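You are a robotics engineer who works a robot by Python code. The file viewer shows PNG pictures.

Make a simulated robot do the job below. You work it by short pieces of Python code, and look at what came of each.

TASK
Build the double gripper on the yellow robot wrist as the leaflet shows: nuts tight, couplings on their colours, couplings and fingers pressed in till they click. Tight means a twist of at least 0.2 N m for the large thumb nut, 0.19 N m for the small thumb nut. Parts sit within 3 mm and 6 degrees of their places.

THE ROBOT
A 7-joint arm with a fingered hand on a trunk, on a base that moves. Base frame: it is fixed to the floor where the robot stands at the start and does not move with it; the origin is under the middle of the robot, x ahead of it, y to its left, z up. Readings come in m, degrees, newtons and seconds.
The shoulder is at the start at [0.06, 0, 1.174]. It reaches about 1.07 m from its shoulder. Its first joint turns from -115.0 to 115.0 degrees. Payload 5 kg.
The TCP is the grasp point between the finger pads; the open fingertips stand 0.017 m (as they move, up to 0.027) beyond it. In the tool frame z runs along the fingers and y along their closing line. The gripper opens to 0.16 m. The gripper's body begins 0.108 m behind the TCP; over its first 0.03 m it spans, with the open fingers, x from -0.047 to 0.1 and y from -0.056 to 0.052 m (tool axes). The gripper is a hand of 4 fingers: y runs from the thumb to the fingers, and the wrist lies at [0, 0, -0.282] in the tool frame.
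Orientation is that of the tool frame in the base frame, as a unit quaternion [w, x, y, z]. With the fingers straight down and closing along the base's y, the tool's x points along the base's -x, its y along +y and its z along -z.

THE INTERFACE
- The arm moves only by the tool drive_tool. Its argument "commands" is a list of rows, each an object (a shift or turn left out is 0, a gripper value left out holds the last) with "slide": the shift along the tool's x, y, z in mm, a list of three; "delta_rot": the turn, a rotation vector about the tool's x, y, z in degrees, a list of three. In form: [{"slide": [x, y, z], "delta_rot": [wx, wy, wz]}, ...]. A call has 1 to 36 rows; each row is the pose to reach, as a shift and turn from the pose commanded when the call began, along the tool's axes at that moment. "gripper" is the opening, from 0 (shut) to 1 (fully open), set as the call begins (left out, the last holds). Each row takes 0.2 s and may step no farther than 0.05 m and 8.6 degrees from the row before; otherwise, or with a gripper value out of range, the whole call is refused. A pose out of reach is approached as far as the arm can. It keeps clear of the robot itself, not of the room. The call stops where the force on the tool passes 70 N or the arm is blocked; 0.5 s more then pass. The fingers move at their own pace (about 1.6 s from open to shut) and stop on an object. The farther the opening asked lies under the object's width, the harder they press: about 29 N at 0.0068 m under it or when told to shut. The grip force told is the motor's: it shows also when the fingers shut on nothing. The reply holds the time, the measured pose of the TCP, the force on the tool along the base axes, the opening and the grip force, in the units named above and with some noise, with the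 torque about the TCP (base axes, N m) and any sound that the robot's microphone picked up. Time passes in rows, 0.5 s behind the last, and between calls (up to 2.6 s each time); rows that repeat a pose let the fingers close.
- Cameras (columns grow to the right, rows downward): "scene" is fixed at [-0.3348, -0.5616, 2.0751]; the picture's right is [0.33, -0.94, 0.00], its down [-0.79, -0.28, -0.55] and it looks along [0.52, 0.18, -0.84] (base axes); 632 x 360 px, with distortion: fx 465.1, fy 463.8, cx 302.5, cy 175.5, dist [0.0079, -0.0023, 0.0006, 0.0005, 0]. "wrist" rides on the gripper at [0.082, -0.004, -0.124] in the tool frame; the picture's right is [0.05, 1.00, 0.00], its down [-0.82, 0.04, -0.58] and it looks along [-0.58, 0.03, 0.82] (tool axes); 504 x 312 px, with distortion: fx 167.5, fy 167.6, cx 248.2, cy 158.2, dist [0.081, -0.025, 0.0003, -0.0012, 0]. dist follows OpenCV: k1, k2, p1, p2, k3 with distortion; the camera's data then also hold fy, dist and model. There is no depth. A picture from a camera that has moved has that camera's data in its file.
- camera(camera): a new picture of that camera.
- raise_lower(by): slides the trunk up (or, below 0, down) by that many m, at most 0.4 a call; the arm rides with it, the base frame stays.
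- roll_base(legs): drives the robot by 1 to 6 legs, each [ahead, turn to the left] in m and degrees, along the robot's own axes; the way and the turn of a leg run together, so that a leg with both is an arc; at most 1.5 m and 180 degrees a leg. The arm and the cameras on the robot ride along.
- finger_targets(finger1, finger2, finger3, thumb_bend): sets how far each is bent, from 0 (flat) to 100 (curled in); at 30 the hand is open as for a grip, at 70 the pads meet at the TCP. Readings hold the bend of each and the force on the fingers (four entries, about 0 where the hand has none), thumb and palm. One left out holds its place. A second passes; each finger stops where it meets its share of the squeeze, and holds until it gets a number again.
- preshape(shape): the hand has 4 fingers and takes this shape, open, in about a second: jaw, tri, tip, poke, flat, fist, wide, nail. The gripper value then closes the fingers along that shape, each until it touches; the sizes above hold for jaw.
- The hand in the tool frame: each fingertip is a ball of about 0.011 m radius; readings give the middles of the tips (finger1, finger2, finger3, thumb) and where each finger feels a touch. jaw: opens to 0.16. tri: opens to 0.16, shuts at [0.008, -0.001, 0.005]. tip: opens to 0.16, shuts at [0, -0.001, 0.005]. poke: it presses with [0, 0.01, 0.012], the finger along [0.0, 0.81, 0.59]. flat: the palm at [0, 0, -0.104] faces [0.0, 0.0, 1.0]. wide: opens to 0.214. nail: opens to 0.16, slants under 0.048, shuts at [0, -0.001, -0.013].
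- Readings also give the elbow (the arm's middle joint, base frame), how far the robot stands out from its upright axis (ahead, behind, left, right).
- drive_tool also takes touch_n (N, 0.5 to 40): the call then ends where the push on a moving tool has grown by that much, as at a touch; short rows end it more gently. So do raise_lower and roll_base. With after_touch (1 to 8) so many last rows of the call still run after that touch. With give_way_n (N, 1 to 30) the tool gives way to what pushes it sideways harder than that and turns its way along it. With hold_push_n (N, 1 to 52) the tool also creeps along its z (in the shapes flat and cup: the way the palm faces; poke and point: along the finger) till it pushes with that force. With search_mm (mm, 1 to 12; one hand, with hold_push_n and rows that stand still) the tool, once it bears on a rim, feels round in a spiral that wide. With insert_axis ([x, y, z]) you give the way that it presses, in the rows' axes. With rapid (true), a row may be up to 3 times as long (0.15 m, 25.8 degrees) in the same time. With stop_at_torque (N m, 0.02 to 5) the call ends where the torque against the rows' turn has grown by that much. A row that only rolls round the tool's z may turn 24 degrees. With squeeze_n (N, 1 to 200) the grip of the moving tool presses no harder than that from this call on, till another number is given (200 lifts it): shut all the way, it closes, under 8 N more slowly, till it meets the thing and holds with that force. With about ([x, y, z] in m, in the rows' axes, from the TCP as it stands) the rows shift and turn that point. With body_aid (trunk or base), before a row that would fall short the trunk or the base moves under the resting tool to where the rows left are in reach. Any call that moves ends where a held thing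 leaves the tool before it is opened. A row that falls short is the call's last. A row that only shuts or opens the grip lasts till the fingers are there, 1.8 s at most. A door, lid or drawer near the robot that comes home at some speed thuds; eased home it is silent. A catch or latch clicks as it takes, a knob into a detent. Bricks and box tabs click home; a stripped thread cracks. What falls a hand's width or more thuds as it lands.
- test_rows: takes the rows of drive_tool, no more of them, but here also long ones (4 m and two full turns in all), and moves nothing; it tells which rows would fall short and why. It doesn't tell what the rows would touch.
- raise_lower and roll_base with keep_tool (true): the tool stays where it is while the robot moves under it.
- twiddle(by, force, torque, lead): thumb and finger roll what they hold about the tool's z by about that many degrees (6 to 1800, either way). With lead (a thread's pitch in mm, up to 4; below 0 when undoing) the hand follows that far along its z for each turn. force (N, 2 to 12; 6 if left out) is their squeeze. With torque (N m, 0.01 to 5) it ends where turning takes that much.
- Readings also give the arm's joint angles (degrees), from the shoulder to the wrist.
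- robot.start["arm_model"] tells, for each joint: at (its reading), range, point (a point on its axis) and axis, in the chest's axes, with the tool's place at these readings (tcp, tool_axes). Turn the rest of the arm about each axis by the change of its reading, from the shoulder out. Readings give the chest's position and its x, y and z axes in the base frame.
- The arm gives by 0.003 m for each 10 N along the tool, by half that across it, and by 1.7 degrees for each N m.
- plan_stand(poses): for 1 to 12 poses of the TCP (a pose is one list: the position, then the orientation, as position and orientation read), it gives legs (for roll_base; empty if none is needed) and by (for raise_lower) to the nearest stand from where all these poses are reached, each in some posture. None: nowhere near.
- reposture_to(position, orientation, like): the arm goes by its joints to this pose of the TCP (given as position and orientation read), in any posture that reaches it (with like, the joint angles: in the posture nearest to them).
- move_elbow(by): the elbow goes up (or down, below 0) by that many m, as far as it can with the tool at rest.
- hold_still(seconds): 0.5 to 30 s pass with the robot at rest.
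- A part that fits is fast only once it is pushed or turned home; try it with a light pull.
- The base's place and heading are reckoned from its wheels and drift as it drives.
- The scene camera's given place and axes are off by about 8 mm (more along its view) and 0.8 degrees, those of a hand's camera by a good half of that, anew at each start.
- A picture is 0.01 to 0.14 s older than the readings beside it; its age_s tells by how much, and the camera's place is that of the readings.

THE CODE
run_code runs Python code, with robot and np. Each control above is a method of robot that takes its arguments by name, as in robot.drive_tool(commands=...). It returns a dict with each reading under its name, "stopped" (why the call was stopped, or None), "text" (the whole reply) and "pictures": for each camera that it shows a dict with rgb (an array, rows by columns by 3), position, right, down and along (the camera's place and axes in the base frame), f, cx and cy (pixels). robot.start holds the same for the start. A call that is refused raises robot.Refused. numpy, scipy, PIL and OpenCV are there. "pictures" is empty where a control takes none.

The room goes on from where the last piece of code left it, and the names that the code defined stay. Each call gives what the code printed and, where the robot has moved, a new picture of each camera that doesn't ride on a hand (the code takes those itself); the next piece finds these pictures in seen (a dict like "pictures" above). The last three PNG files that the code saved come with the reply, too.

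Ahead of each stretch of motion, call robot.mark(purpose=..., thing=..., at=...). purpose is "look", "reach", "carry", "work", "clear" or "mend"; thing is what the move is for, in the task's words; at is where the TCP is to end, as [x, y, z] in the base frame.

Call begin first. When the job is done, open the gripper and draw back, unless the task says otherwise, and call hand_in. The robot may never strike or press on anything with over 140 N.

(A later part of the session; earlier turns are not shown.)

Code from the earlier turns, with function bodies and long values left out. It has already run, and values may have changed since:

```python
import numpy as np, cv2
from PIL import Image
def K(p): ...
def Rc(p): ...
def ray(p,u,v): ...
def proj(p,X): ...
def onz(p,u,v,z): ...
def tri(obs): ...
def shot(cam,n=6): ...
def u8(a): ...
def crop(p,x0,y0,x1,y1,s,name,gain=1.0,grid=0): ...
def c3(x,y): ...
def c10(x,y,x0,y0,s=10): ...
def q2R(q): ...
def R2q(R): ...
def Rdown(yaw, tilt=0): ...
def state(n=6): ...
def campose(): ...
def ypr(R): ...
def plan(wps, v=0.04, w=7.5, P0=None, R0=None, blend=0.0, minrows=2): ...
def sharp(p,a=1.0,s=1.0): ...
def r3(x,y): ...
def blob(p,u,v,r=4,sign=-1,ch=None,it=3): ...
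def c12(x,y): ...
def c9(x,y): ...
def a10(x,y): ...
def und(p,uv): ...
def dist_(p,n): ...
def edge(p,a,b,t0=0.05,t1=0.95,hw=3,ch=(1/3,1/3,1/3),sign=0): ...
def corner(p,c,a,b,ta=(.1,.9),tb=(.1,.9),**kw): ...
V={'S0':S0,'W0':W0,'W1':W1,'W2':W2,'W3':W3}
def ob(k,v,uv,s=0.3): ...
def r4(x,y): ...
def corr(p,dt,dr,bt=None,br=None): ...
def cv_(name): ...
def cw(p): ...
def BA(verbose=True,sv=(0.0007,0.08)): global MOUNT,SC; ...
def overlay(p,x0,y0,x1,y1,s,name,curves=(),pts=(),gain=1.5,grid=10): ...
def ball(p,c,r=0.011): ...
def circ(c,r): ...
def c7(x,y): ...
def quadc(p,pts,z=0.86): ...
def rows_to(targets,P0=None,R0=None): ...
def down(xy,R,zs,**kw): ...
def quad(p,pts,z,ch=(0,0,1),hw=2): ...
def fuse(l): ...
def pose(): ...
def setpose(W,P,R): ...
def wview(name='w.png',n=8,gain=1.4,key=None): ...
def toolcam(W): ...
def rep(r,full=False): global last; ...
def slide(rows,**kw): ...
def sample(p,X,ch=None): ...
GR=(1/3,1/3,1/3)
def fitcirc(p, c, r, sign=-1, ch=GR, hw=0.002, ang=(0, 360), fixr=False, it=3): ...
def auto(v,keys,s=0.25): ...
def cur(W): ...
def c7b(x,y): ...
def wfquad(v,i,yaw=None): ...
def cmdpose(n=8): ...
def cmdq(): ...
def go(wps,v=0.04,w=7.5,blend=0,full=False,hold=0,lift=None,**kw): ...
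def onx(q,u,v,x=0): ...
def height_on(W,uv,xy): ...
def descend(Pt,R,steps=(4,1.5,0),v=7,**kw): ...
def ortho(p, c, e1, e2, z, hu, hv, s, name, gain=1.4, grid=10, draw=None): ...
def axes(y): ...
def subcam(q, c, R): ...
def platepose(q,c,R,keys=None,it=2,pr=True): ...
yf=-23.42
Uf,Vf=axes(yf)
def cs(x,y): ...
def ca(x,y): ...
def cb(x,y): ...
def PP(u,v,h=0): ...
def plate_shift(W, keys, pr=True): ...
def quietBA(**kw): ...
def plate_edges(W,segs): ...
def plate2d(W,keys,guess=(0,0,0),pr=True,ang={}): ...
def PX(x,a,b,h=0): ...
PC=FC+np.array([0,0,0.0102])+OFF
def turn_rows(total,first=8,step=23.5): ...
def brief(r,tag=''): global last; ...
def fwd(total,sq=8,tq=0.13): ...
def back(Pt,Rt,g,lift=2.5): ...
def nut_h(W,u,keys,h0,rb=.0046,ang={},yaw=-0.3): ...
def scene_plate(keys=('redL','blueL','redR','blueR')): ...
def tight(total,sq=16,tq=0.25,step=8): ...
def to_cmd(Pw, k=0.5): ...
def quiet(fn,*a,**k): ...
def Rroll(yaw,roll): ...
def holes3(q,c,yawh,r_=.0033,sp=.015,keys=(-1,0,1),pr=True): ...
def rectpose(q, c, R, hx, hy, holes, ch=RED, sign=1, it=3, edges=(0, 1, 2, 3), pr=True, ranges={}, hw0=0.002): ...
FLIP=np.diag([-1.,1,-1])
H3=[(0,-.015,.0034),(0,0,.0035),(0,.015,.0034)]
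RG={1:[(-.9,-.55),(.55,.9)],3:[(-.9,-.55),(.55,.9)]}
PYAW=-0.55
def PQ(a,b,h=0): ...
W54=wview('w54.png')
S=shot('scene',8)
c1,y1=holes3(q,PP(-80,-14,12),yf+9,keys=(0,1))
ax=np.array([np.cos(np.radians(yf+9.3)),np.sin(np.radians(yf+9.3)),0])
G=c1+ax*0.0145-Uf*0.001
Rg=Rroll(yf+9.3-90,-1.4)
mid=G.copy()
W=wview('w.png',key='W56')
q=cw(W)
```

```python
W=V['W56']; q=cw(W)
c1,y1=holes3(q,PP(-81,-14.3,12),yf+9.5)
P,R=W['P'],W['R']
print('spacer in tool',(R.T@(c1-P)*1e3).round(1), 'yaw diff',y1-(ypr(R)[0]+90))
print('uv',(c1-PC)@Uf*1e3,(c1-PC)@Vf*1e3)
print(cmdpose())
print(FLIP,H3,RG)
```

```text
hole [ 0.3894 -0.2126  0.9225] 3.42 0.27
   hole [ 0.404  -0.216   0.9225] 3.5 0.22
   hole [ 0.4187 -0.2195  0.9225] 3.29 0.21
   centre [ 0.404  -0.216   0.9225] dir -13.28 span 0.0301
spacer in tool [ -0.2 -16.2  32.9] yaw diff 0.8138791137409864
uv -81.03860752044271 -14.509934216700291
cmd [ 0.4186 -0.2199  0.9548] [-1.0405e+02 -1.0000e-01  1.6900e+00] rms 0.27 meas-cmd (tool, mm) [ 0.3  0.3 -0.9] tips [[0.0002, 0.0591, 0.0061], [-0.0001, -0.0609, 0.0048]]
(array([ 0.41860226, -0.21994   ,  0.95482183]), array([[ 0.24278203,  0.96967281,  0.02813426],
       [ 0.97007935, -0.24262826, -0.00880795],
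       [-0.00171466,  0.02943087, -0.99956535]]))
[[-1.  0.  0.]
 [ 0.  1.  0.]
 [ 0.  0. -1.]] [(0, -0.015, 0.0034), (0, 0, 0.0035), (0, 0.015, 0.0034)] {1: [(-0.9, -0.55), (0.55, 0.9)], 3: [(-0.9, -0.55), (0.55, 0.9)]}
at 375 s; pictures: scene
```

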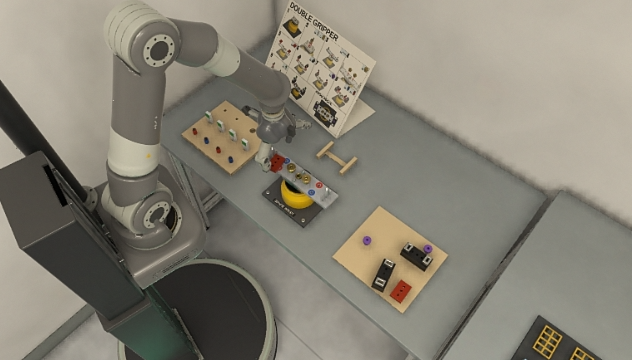

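```python
P0,R0=cmdq()
Pt=P0.copy(); Pt[2]=0.9222
Rg=Rroll(yf+9.8-90,-1.0)
r=descend(Pt,Rg,steps=(5,2,0),v=7,touch_n=3)
if not r['stopped']:
    r=rep(robot.drive_tool(commands=[{'slide':[0,0,0]}]*3,gripper=0,squeeze_n=8))
W=wview('w.png',key='W57'); q=cw(W)
im=ortho(q,PP(-80,0),Uf,Vf,PC[2]+0.012,60,60,8,'o.png')
```

```text
t 377.2 P [ 0.4182 -0.2201  0.9219] ypr [-103.64   -0.2     0.91] F [0.2, -0.3, -0.2] T [-0.02, 0.0, -0.01] w 0.0947 gf 0.0 J [-16.3, 21.1, -7.4, 128.5, -3.3, 34.4, -26.8]
   tips [0.0, 0.0584, 0.0059] [-0.0005, -0.0613, 0.005] ff [0.0, 0.0, 0.0, 0.1, 0.0, 0.0]
    err to target (mm) [-0.4 -0.1 -0.3]
t 380.3 P [ 0.4194 -0.2209  0.9238] ypr [-103.55   -0.2     1.23] F [1.9, -0.8, 2.6] T [-0.03, -0.1, -0.01] w 0.0533 gf 8.1 J [-16.2, 20.9, -7.4, 128.6, -3.1, 34.1, -26.8]
   tips [-0.0006, 0.0315, 0.0059] [-0.0001, -0.0433, 0.0038] ff [0.0, 9.1, 0.0, 0.1, 5.3, 0.1]
    mean force: [0.62, -0.33, 0.9]
    touch: [-, [-0.0004, 0.026, 0.0088], -, [0.0008, -0.0312, 0.0036]]
at 380 s; pictures: scene, w.png, o.png
```

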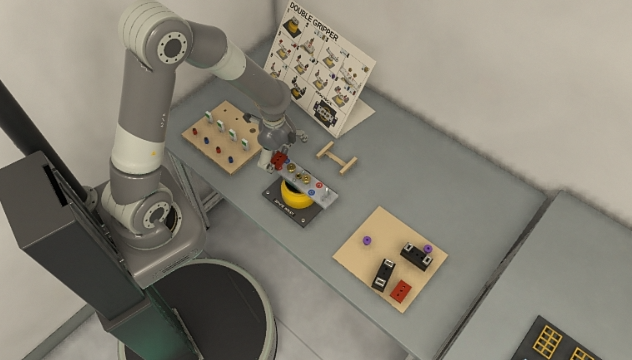

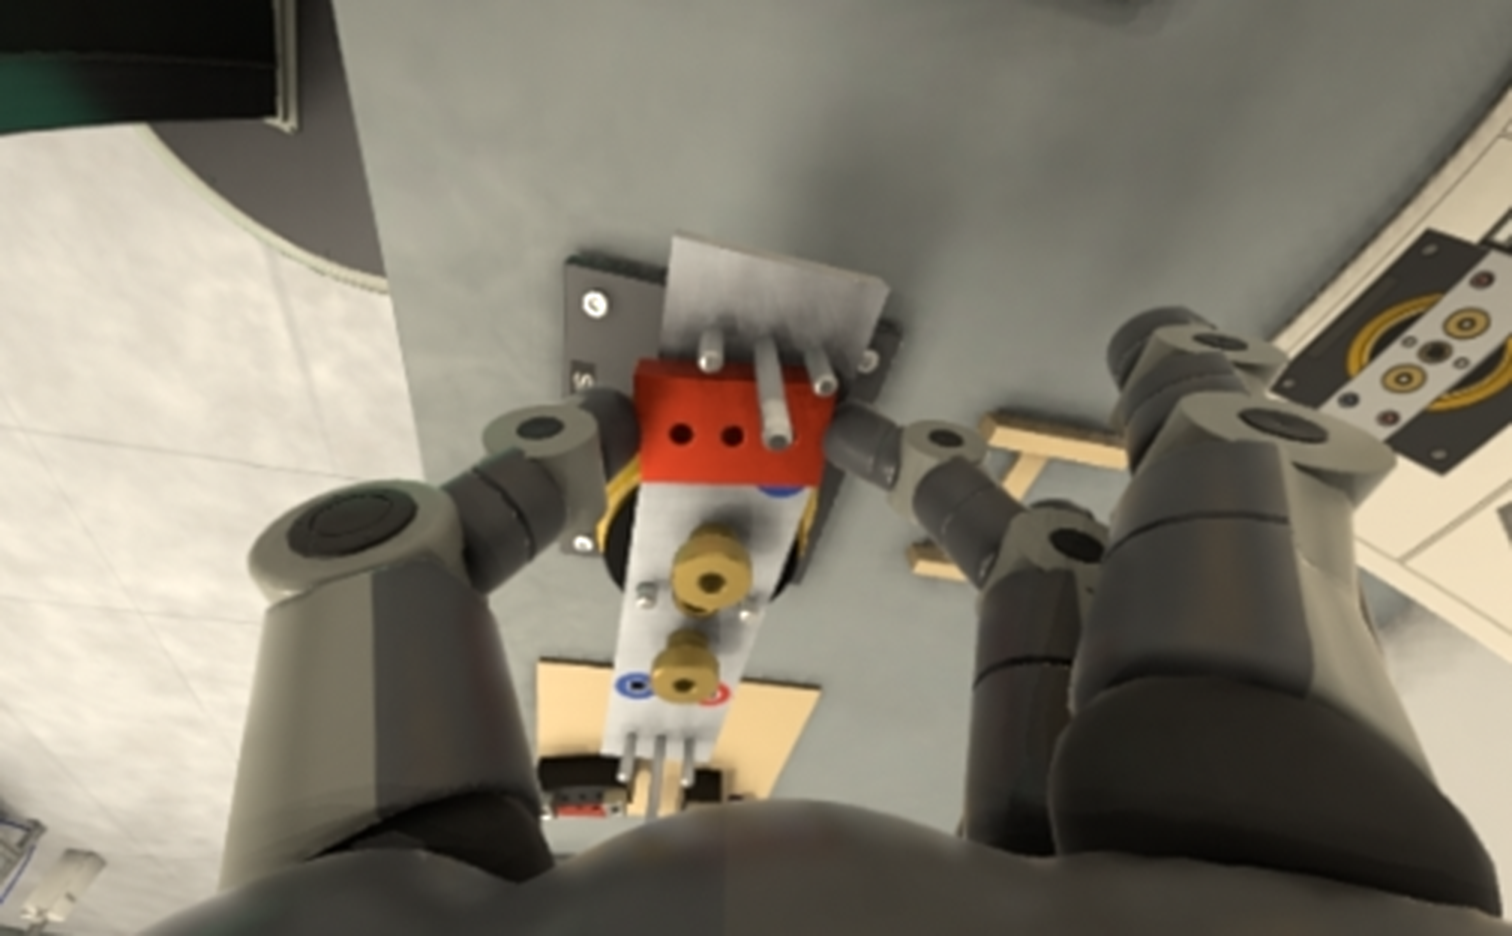

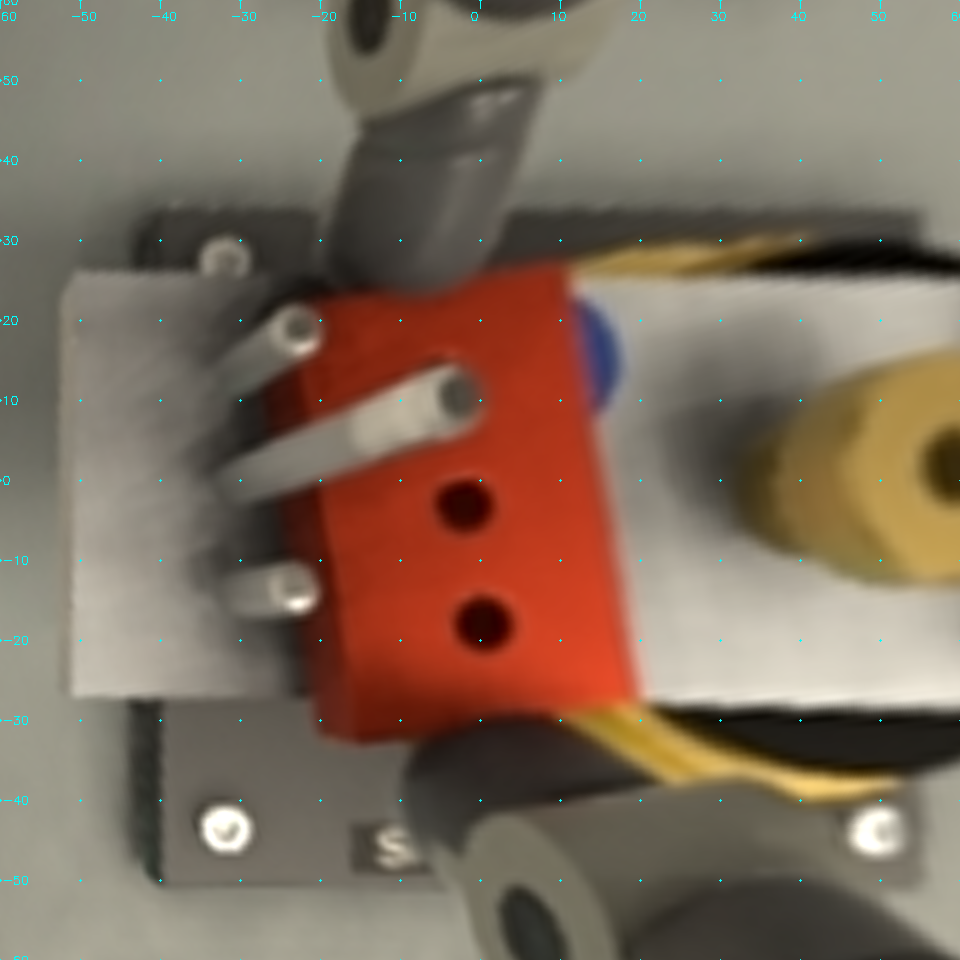

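```python
W=V['W57']; q=toolcam(W)
c0=W['R'].T@(PP(-82,-3.2,12)-W['P']); print(c0*1e3)
cb,Rb=rectpose(q,c0,FLIP,0.018,0.028,H3[:2],ch=(1,-.6,-.4),edges=(0,1,3),ranges={1:[(-.9,-.55)],3:[(0.55,0.9)]})
def box(c,R,hx,hy,h=0): return np.array([c+R@np.array([a*hx,b*hy,h]) for a,b in[(1,1),(-1,1),(-1,-1),(1,-1),(1,1)]])
overlay(q,195,105,300,175,14,'o.png',curves=[(box(cb,Rb,.018,.028),(0,255,0)),(box(cb,Rb,.018,.028,-.012),(0,255,255))],gain=1.6)
print(last['text'])
```

```text
[ 0.15951242 -4.77046728  1.22197566]
   block [ 0.  -4.9  1.2] tilt x,y,yaw [-0.61  1.89 -0.23] rms 0.1 grow 0.01
time: 380.3
position: [0.4184, -0.2209, 0.9243]
orientation: [0.009, 0.786, 0.619, 0.005]
ft_force: [1.9, -0.8, 2.6]
mean force: [0.62, -0.33, 0.9]
ft_torque: [-0.03, -0.1, -0.01]
grip_width: 0.0533
grip_force: 8.1
shape: tip
bend: [22.0, 59.0, 24.0, 55.0]
finger forces: [0.0, 9.1, 0.0, 0.1, 5.3, 0.1]
fingertips: [[0.03, 0.1, 0.002], [-0.0006, 0.0315, 0.0059], [-0.0303, 0.098, 0.0034], [-0.0001, -0.0433, 0.0038]]
touch: [-, [-0.0004, 0.026, 0.0088], -, [0.0008, -0.0312, 0.0036]]
joint angles: [-16.2, 20.9, -7.4, 128.6, -3.1, 34.1, -26.8]
elbow: [0.2099, -0.1016, 1.5245]
joints allow a turn about the tool's z of: [300.0, -190.0]
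trunk travel left (down, up): [-0.785, 0.205]
robot x, y, heading: [-0.0025, -0.001, -36.1]
stands out: [0.587, 0.302, 0.345, 0.345]
chest position: [-0.001, 0.0002, 1.1756]
chest axes: [[0.807, -0.5906, -0.0001], [0.5906, 0.807, -0.0001], [0.0002, 0.0, 1.0]]
at 380 s; pictures: o.png
```

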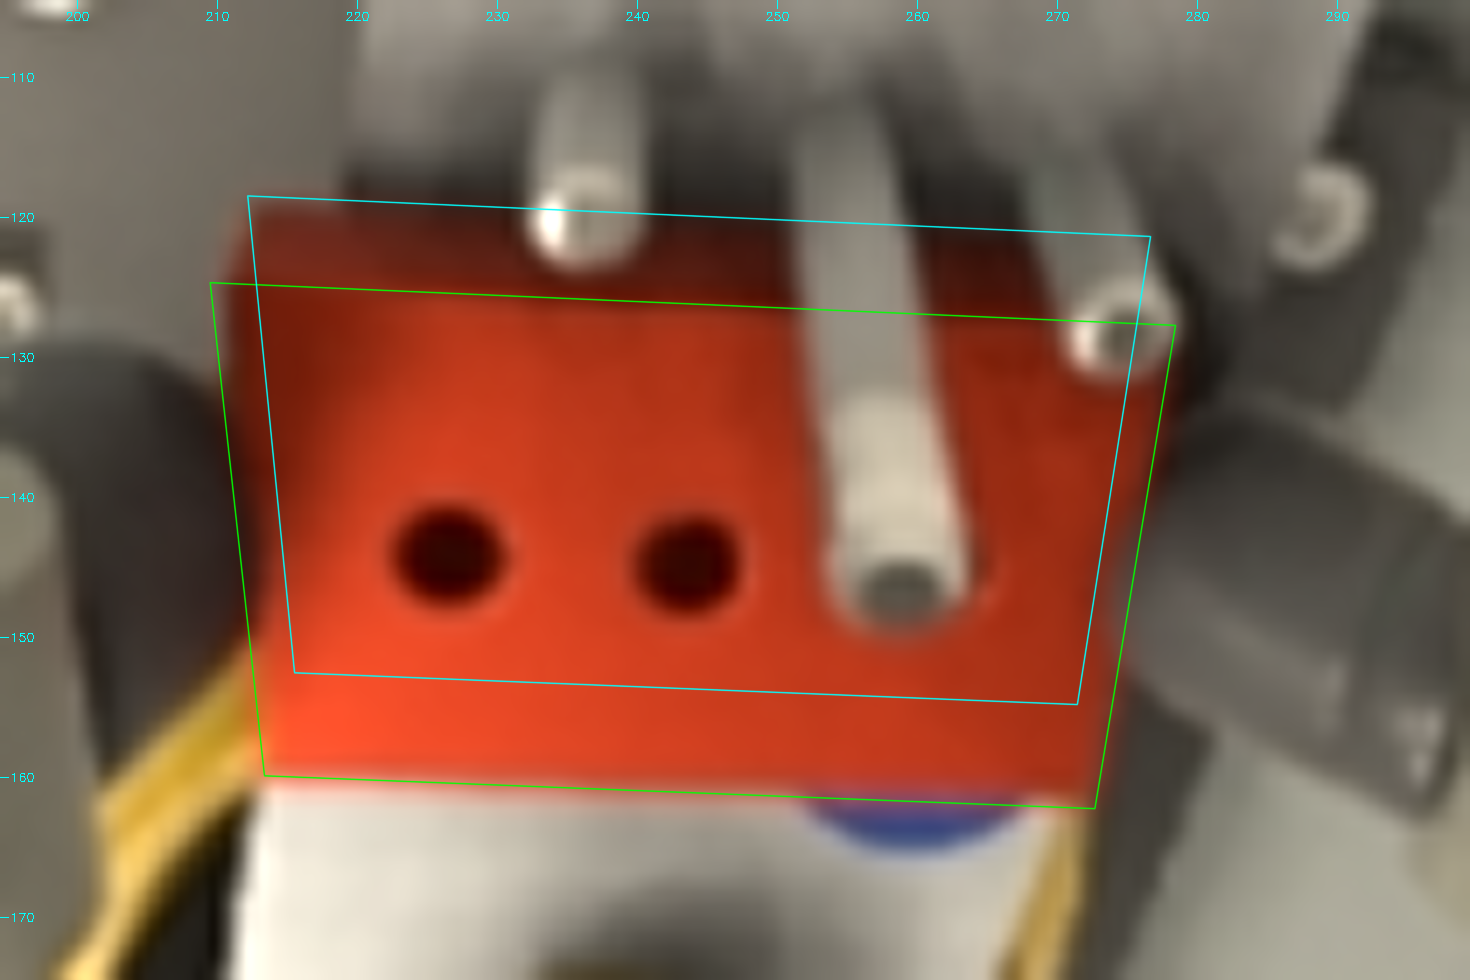

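```python
P0,R0=cmdq()
Rt=Rroll(yf+PYAW-90,-1.0)
T=PQ(-110,0,51+7)-Rt@np.array([0,-0.0035,0.0132])
print(T,P0)
robot.mark(purpose='mend',thing='red spacer',at=[float(T[0]),float(T[1]),0.924])
up=P0.copy(); up[2]=T[2]+0.001
r=go([(up,R0),(T,Rt)],v=0.011,w=4,blend=0.006,lift=[3,9])
W=wview('w.png',key='W58'); q=toolcam(W)
cb,Rb=rectpose(q,np.array([0,-0.0035,0.0015]),FLIP,0.018,0.028,H3,ch=(1,-.6,-.4),ranges=RG,hw0=.003)
overlay(q,180,80,320,200,10,'o.png',curves=[(box(cb,Rb,.018,.028),(0,255,0)),(box(cb,Rb,.018,.028,-.012),(0,255,255))],gain=1.6)
```

```text
[ 0.43279818 -0.19697745  0.98175433] [ 0.41856495 -0.21999542  0.92229972]
t 383.1 P [ 0.4348 -0.1966  0.9826] ypr [-1.137e+02 -5.000e-02  9.500e-01] F [0.7, 0.2, 0.7] T [0.01, 0.0, -0.02] w 0.0527 gf 7.7 J [-21.6, 14.2, -9.0, 126.3, -8.2, 45.1, -14.1]
   tips [-0.0006, 0.0315, 0.0059] [-0.0001, -0.0433, 0.0038] ff [0.0, 6.9, 0.0, 0.1, 6.9, 0.1]
    touch: [-, [0.0004, 0.0229, 0.0046], -, [-0.0007, -0.0333, 0.0044]]
    err to target (mm) [2.  0.4 0.9]
   block [-0.1 -5.1  1.3] tilt x,y,yaw [ 1.55 -2.77  1.26] rms 0.15 grow -0.21
at 383 s; pictures: scene, w.png, o.png
```

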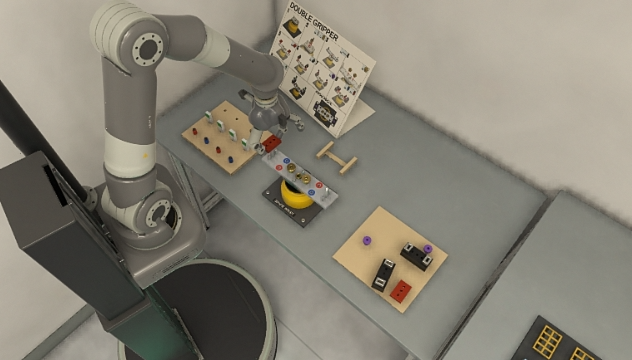

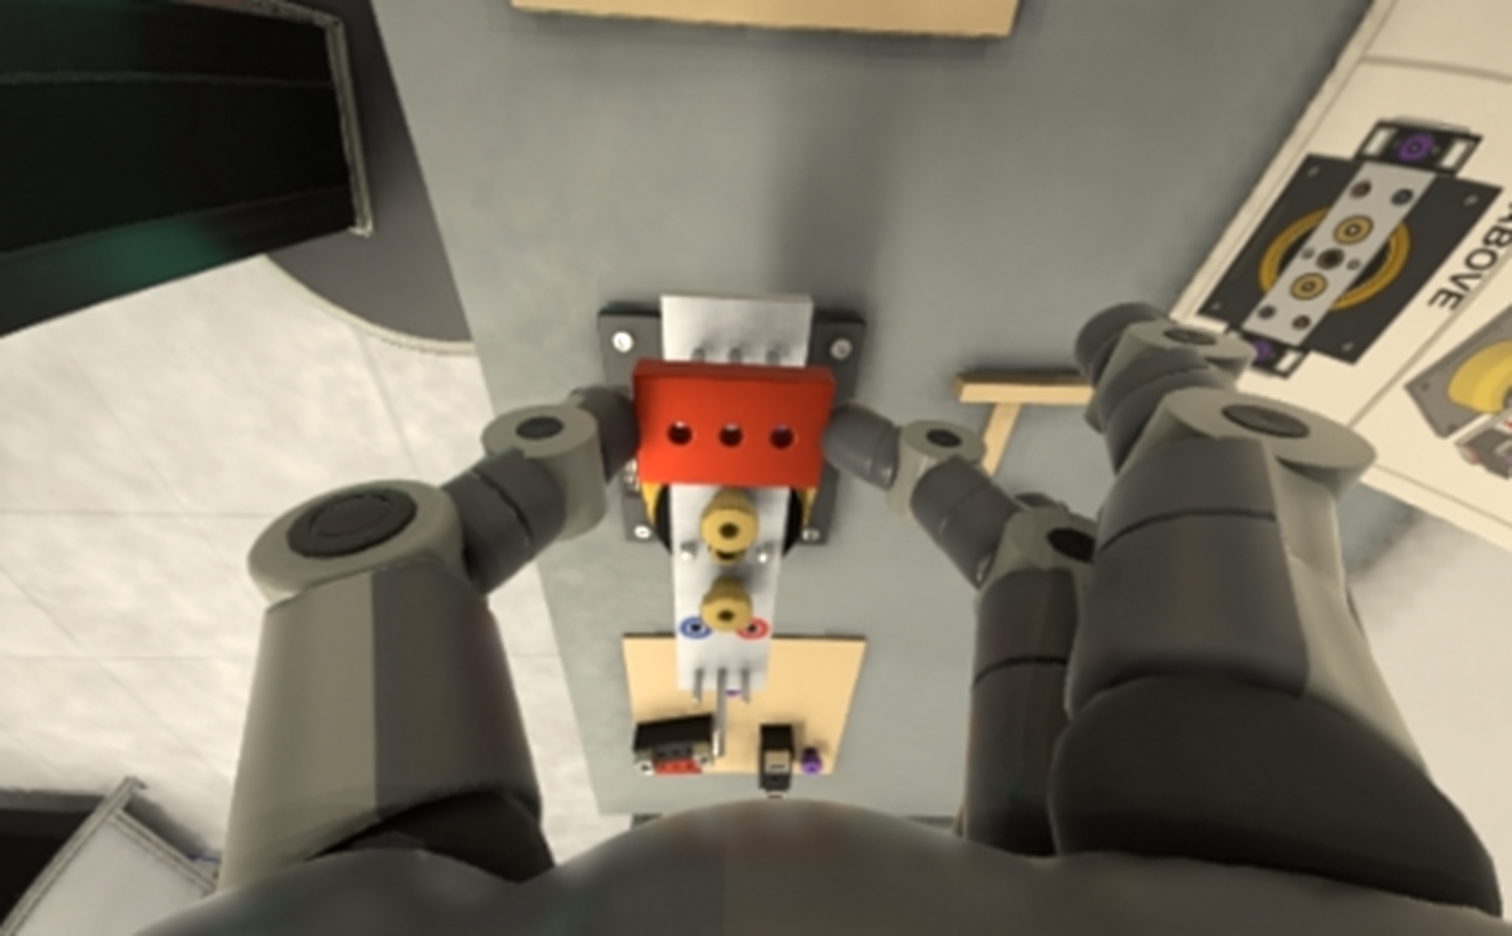

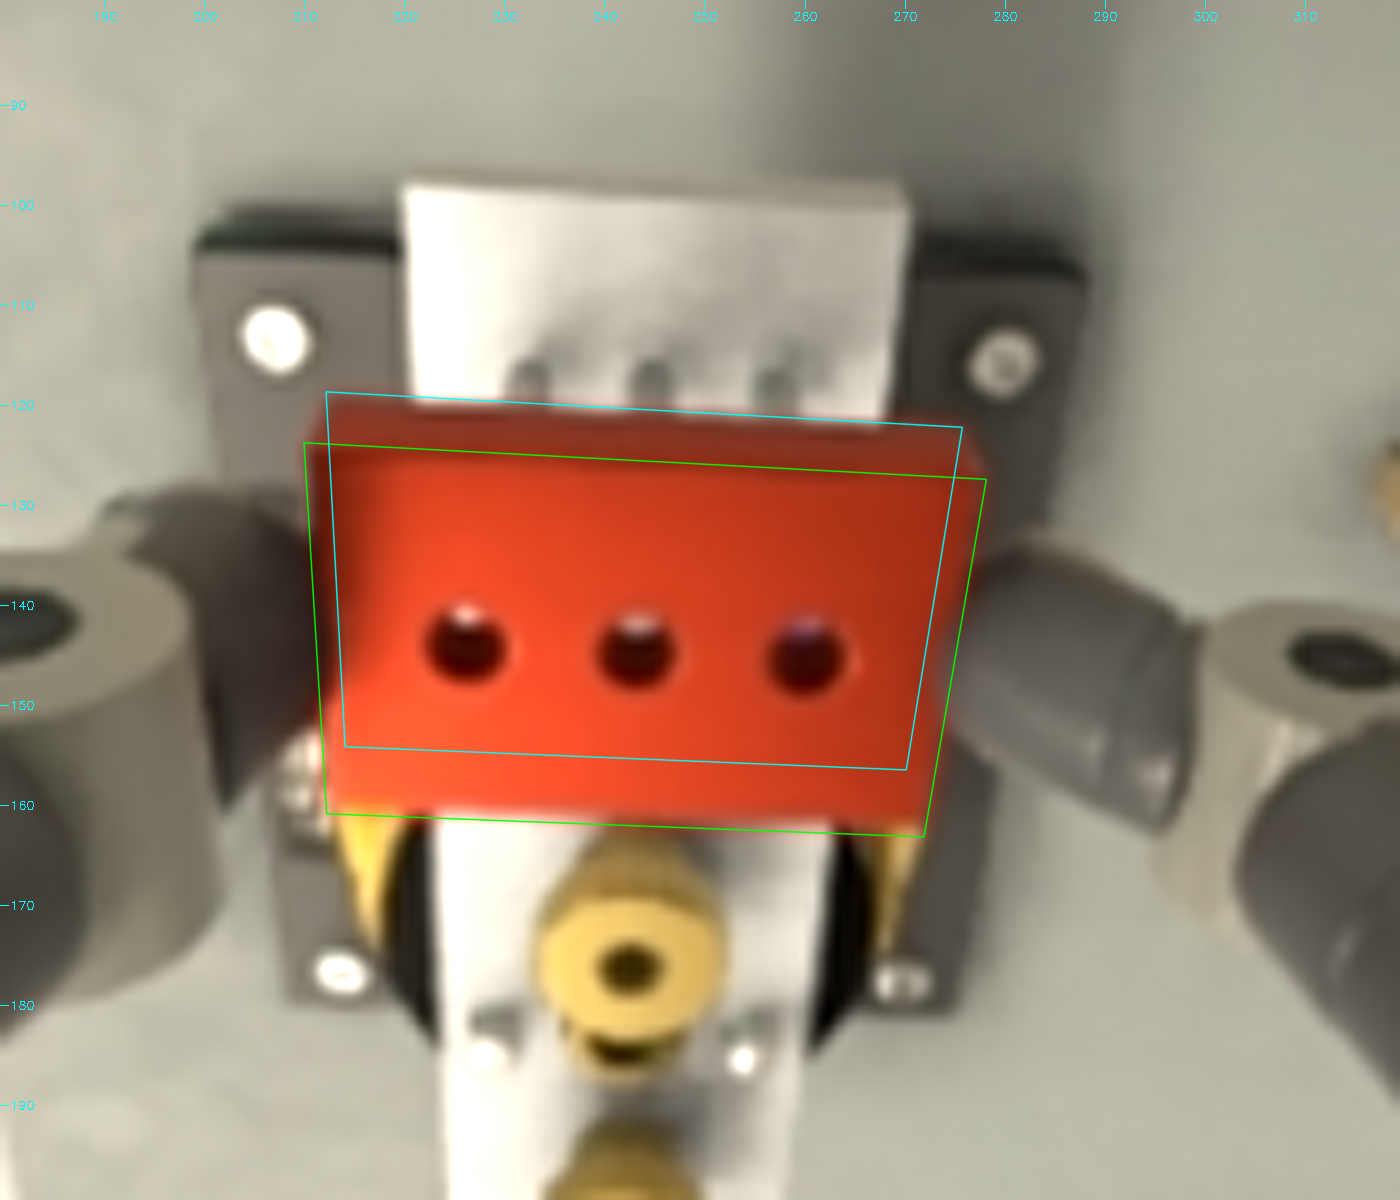

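```python
W=V['W58']; q=cw(W)
dr=[(circ(PQ(-110,v_),0.003),(0,255,0)) for v_ in(-15,0,15)]+[(np.array([PQ(-80,29),PQ(-130,29),PQ(-130,-29),PQ(-80,-29)]),(255,0,255))]
ortho(q,PP(-110,0),Uf,Vf,PC[2],30,36,14,'o.png',draw=dr,gain=1.1)
dr=[(circ(PQ(-110,v_),0.003),(0,255,0)) for v_ in(-15,0,15)]+[(np.array([PQ(-80,29),PQ(-130,29),PQ(-130,-29),PQ(-80,-29)]),(255,0,255))]
ortho(cw(V['W57']),PP(-110,0),Uf,Vf,PC[2],30,36,14,'o2.png',draw=dr,gain=1.3)
```

```text
at 383 s; pictures: o.png, o2.png
```

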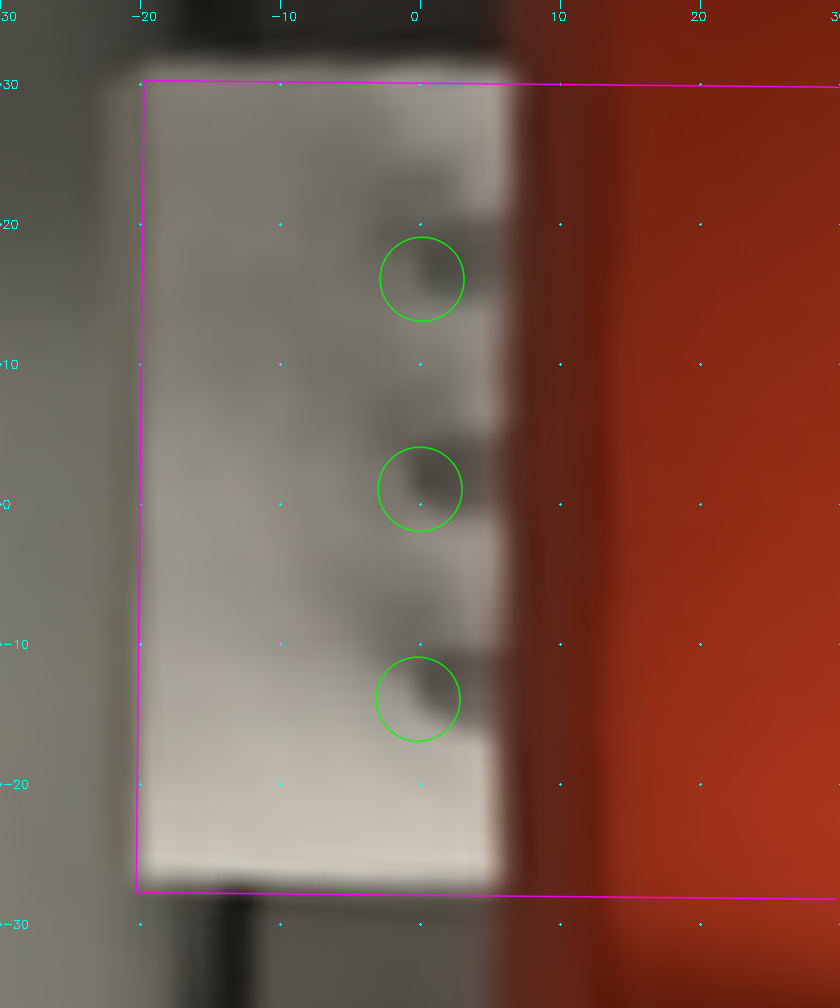

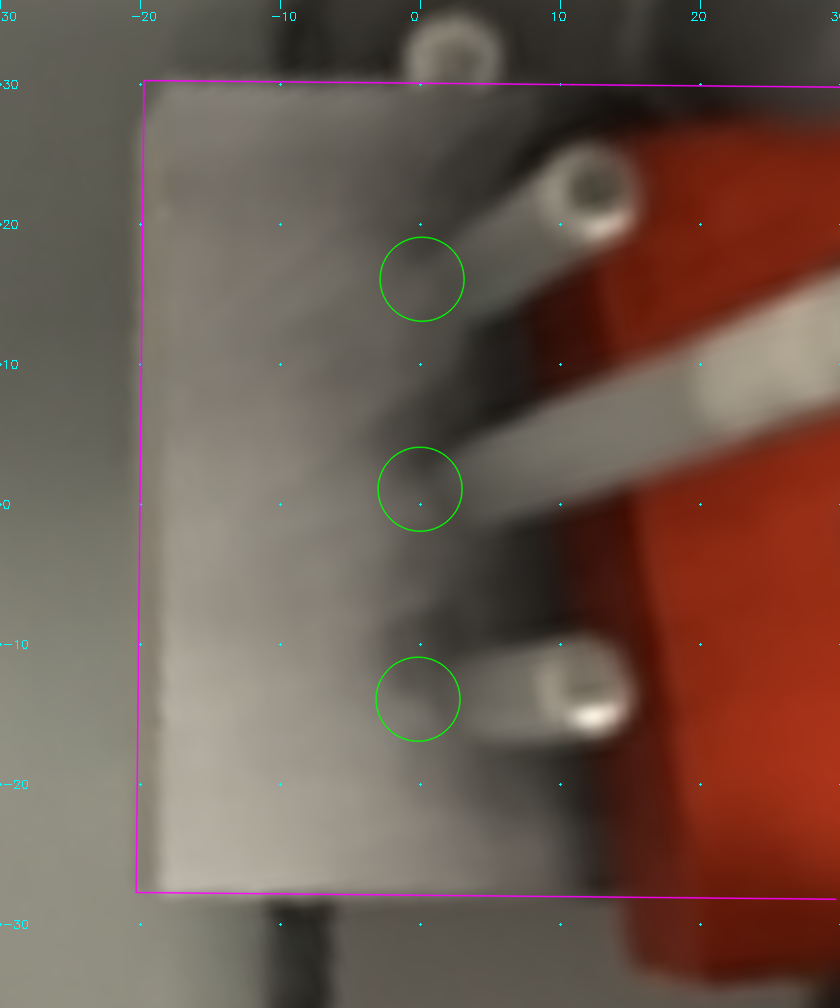

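```python
def uv(X): return np.array([(X-PC)@Uf*1e3,(X-PC)@Vf*1e3,(X[2]-PC[2])*1e3])
def edge_pos(q,a,b,n,z=None,hw=2.5,sign=1,ch=GR,N=12):
    # offset (mm) of an edge along n from the line a-b
    from scipy.ndimage import gaussian_filter1d as gf
    ts=np.linspace(0,1,N); ss=np.linspace(-hw,hw,81)/1e3
    G=sample(q,a+ts[:,None,None]*(b-a)+ss[None,:,None]*n,ch); D=sign*gf(G,3,axis=1,order=1,mode='nearest')
    k=ss[D.argmax(1)]*1e3; return np.median(k),np.polyfit(ts,k,1)[0]
for key in ['W55','W56','W57','W58']:
    q=cw(V[key])
    e1=edge_pos(q,PQ(-130,-24),PQ(-130,24),Uf); e2=edge_pos(q,PQ(-127,29),PQ(-112,29),Vf,sign=-1); e3=edge_pos(q,PQ(-127,-29),PQ(-108,-29),Vf)
    print(key,'end',np.round(e1,2),'far',np.round(e2,2),'near',np.round(e3,2))
ims=[]
for key in ['W55','W56','W57']:
    q=cw(V[key]); row=[]
    for (v_,h) in [(0,51),(15,21),(-15,21)]:
        row.append(ortho(q,PQ(-110,v_,h),Uf,Vf,PC[2]+h/1e3,8,8,22,None,grid=2,gain=1.2,draw=[(circ(PQ(-110,v_,h),.003),(0,255,0))]))
    ims.append(np.hstack(row))
Image.fromarray(np.vstack(ims)).save('o.png')
```

```text
W55 end [ 2.03 -1.6 ] far [ 0.19 -0.2 ] near [-0.31 -0.38]
W56 end [ 0.66 -1.15] far [-0.19  0.04] near [-0.72  0.33]
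W57 end [ 0.69 -2.81] far [0.12 0.22] near [-0.12  0.08]
W58 end [0.31 0.3 ] far [1.38 0.07] near [ 0.75 -0.12]
at 383 s; pictures: o.png
```

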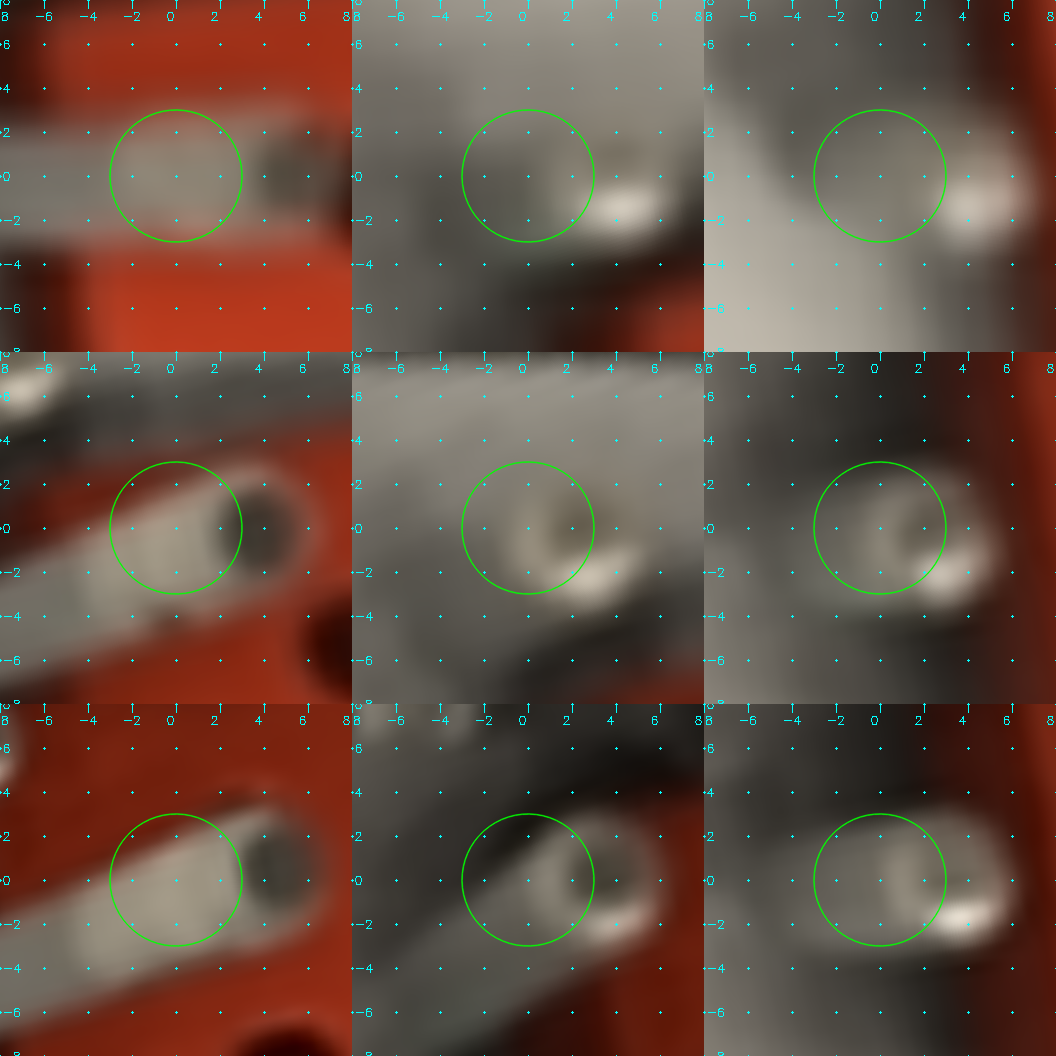

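```python
W=V['W58']; P,R=W['P'],W['R']
hole=P+R@np.array([0,-0.005,0.0132]); tgt=PQ(-110,0)+Uf*0.002+Vf*0.00105
d=tgt-hole; print('d uv',d@Uf*1e3,d@Vf*1e3,'height',-d[2]*1e3); d[2]=0
P0,R0=cmdq()
def vrows(d,zs,R0=None,rot=None):
    if R0 is None: R0=cmdq()[1]
    out=[]
    for z in zs:
        a={'slide':(R0.T@(d*1e3+np.array([0,0,-z]))).round(2).tolist()}
        if rot is not None: a['delta_rot']=list(map(float,rot))
        out.append(a)
    return out
zs=[0.3,1,2,3.5,5,6.5,8,10,12.5,15,19,23,27,31]
r=rep(robot.drive_tool(commands=vrows(d,zs,R0),touch_n=1.5))
W=wview('w.png',key='W59'); q=toolcam(W)
overlay(q,180,80,320,200,10,'o.png',curves=[(box(np.array([0,-.005,.0012]),FLIP,.018,.028),(0,255,0))],gain=1.6)
```

```text
d uv 3.1307015534275418 0.9285202426060613 height 58.858316079722805
t 386.4 P [ 0.4339 -0.201   0.9506] ypr [-1.1366e+02  7.0000e-02  8.6000e-01] F [-0.5, -0.6, -1.6] T [0.01, -0.03, -0.01] w 0.0527 gf 8.1 J [-20.5, 18.2, -8.4, 127.0, -5.5, 39.7, -14.2]
   tips [0.0, 0.0309, 0.0059] [-0.0001, -0.0433, 0.0038] ff [0.0, 6.9, 0.0, 0.0, 6.9, 0.0]
    touch: [-, [-0.0004, 0.0225, 0.006], -, [0.0001, -0.033, 0.0038]]
at 386 s; pictures: scene, w.png, o.png
```

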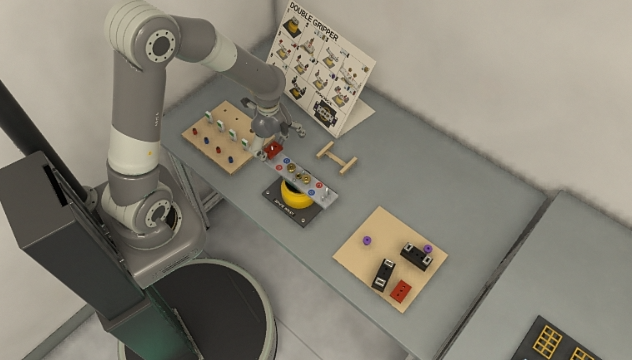

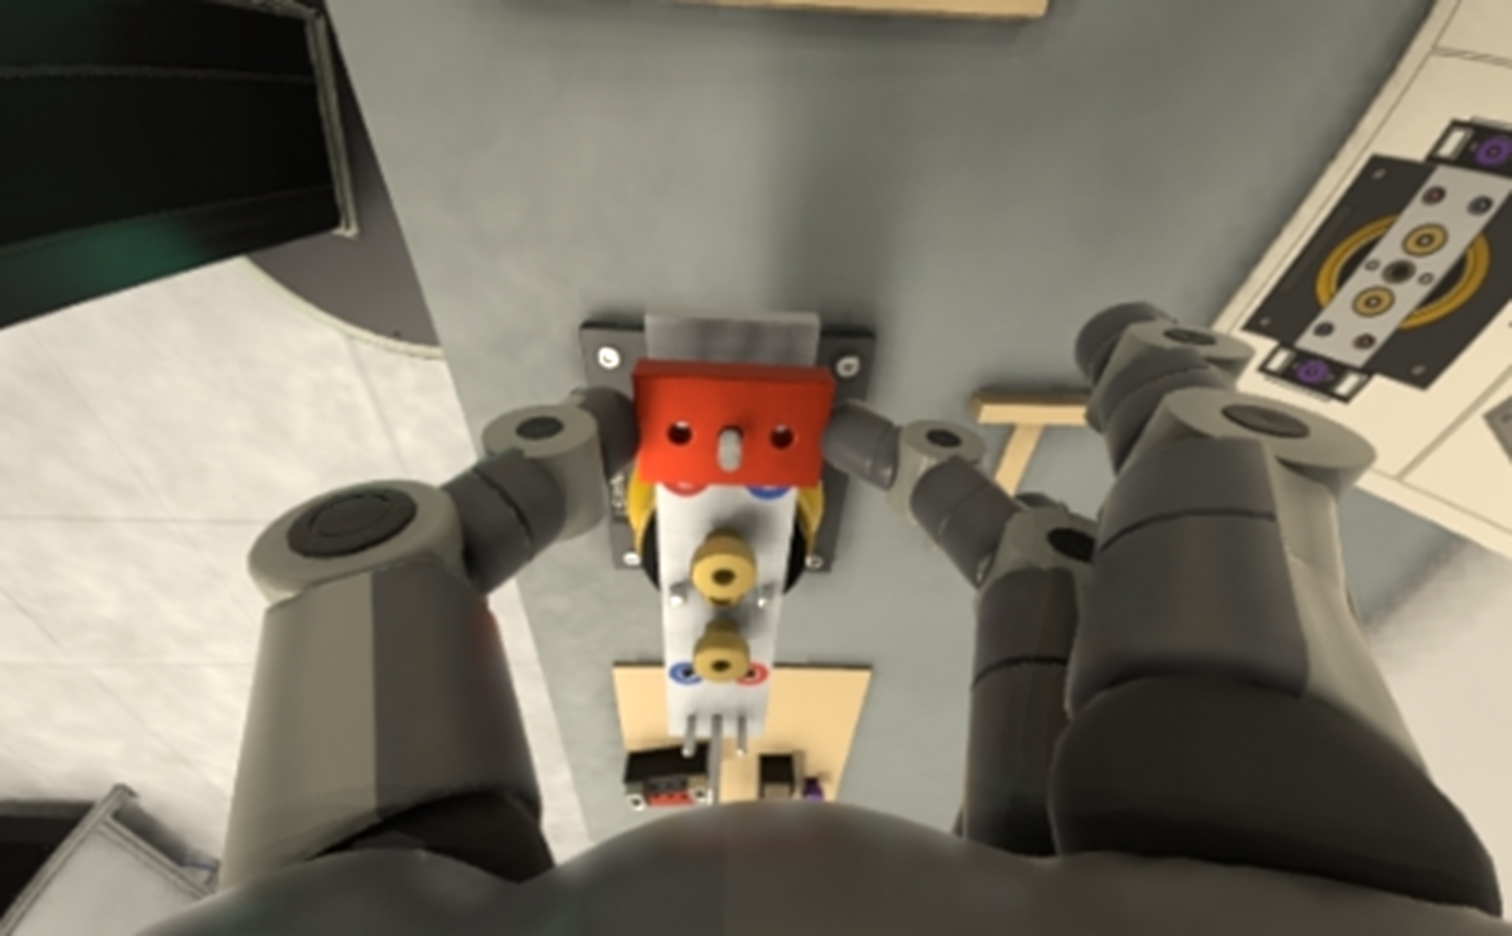

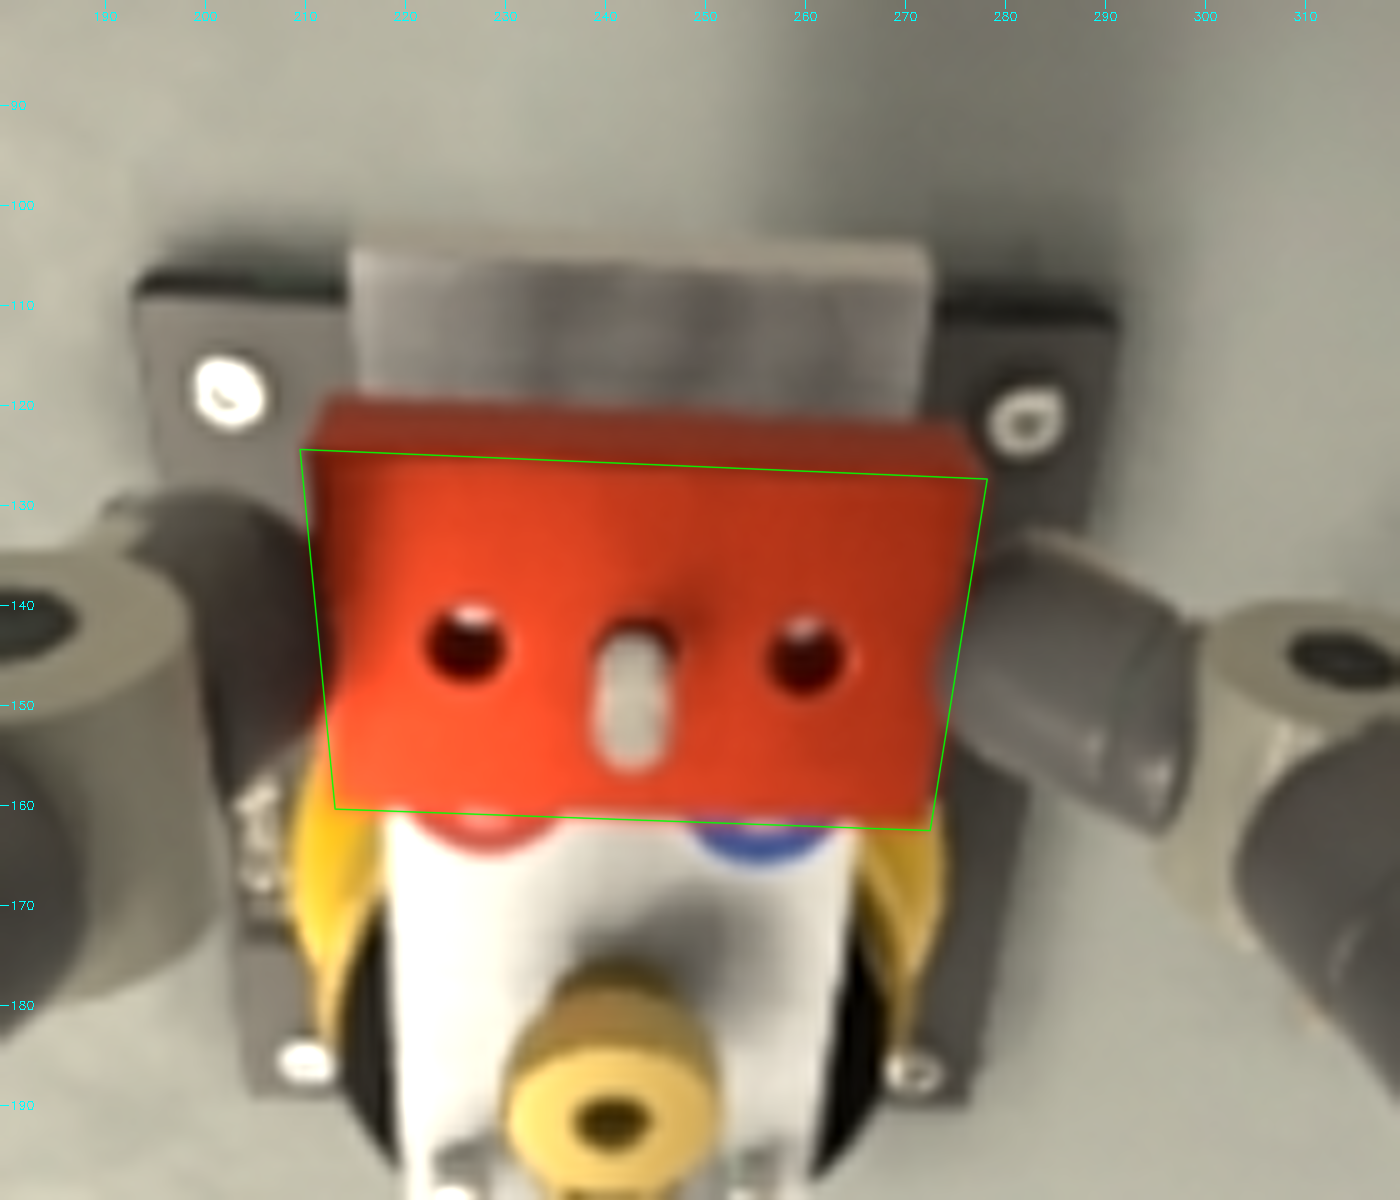

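```python
zs=[2,4,5.5,7,9,12,16,20,23,25,26.5,27.5,28.5,29.5]
r=rep(robot.drive_tool(commands=vrows(np.zeros(3),zs),touch_n=2))
W=wview('w.png',key='W60'); q=toolcam(W)
overlay(q,180,80,320,200,10,'o.png',curves=[(box(np.array([0,-.005,.0012]),FLIP,.018,.028),(0,255,0))],gain=1.6)
print('bottom over plate',(W['P'][2]-0.0132-PC[2])*1e3)
```

```text
t 389.7 P [ 0.4344 -0.2007  0.9234] ypr [-113.71    0.12    0.87] F [0.6, -0.6, 2.0] T [0.01, -0.02, 0.0] w 0.0528 gf 7.5 J [-19.8, 21.6, -7.6, 127.5, -3.3, 35.1, -13.8]
   tips [-0.0002, 0.031, 0.0055] [-0.0001, -0.0433, 0.0038] ff [0.1, 7.6, 0.0, 0.0, 7.1, 0.0]
    touch: [-, [-0.0004, 0.0232, 0.0053], -, [0.0001, -0.0323, 0.0036]]
    stopped in row 14: the force on the tool changed by as much as was asked; the commanded pose now lies on the row's line, as far along as the tool got
bottom over plate -0.2977356120428265
at 390 s; pictures: scene, w.png, o.png
```

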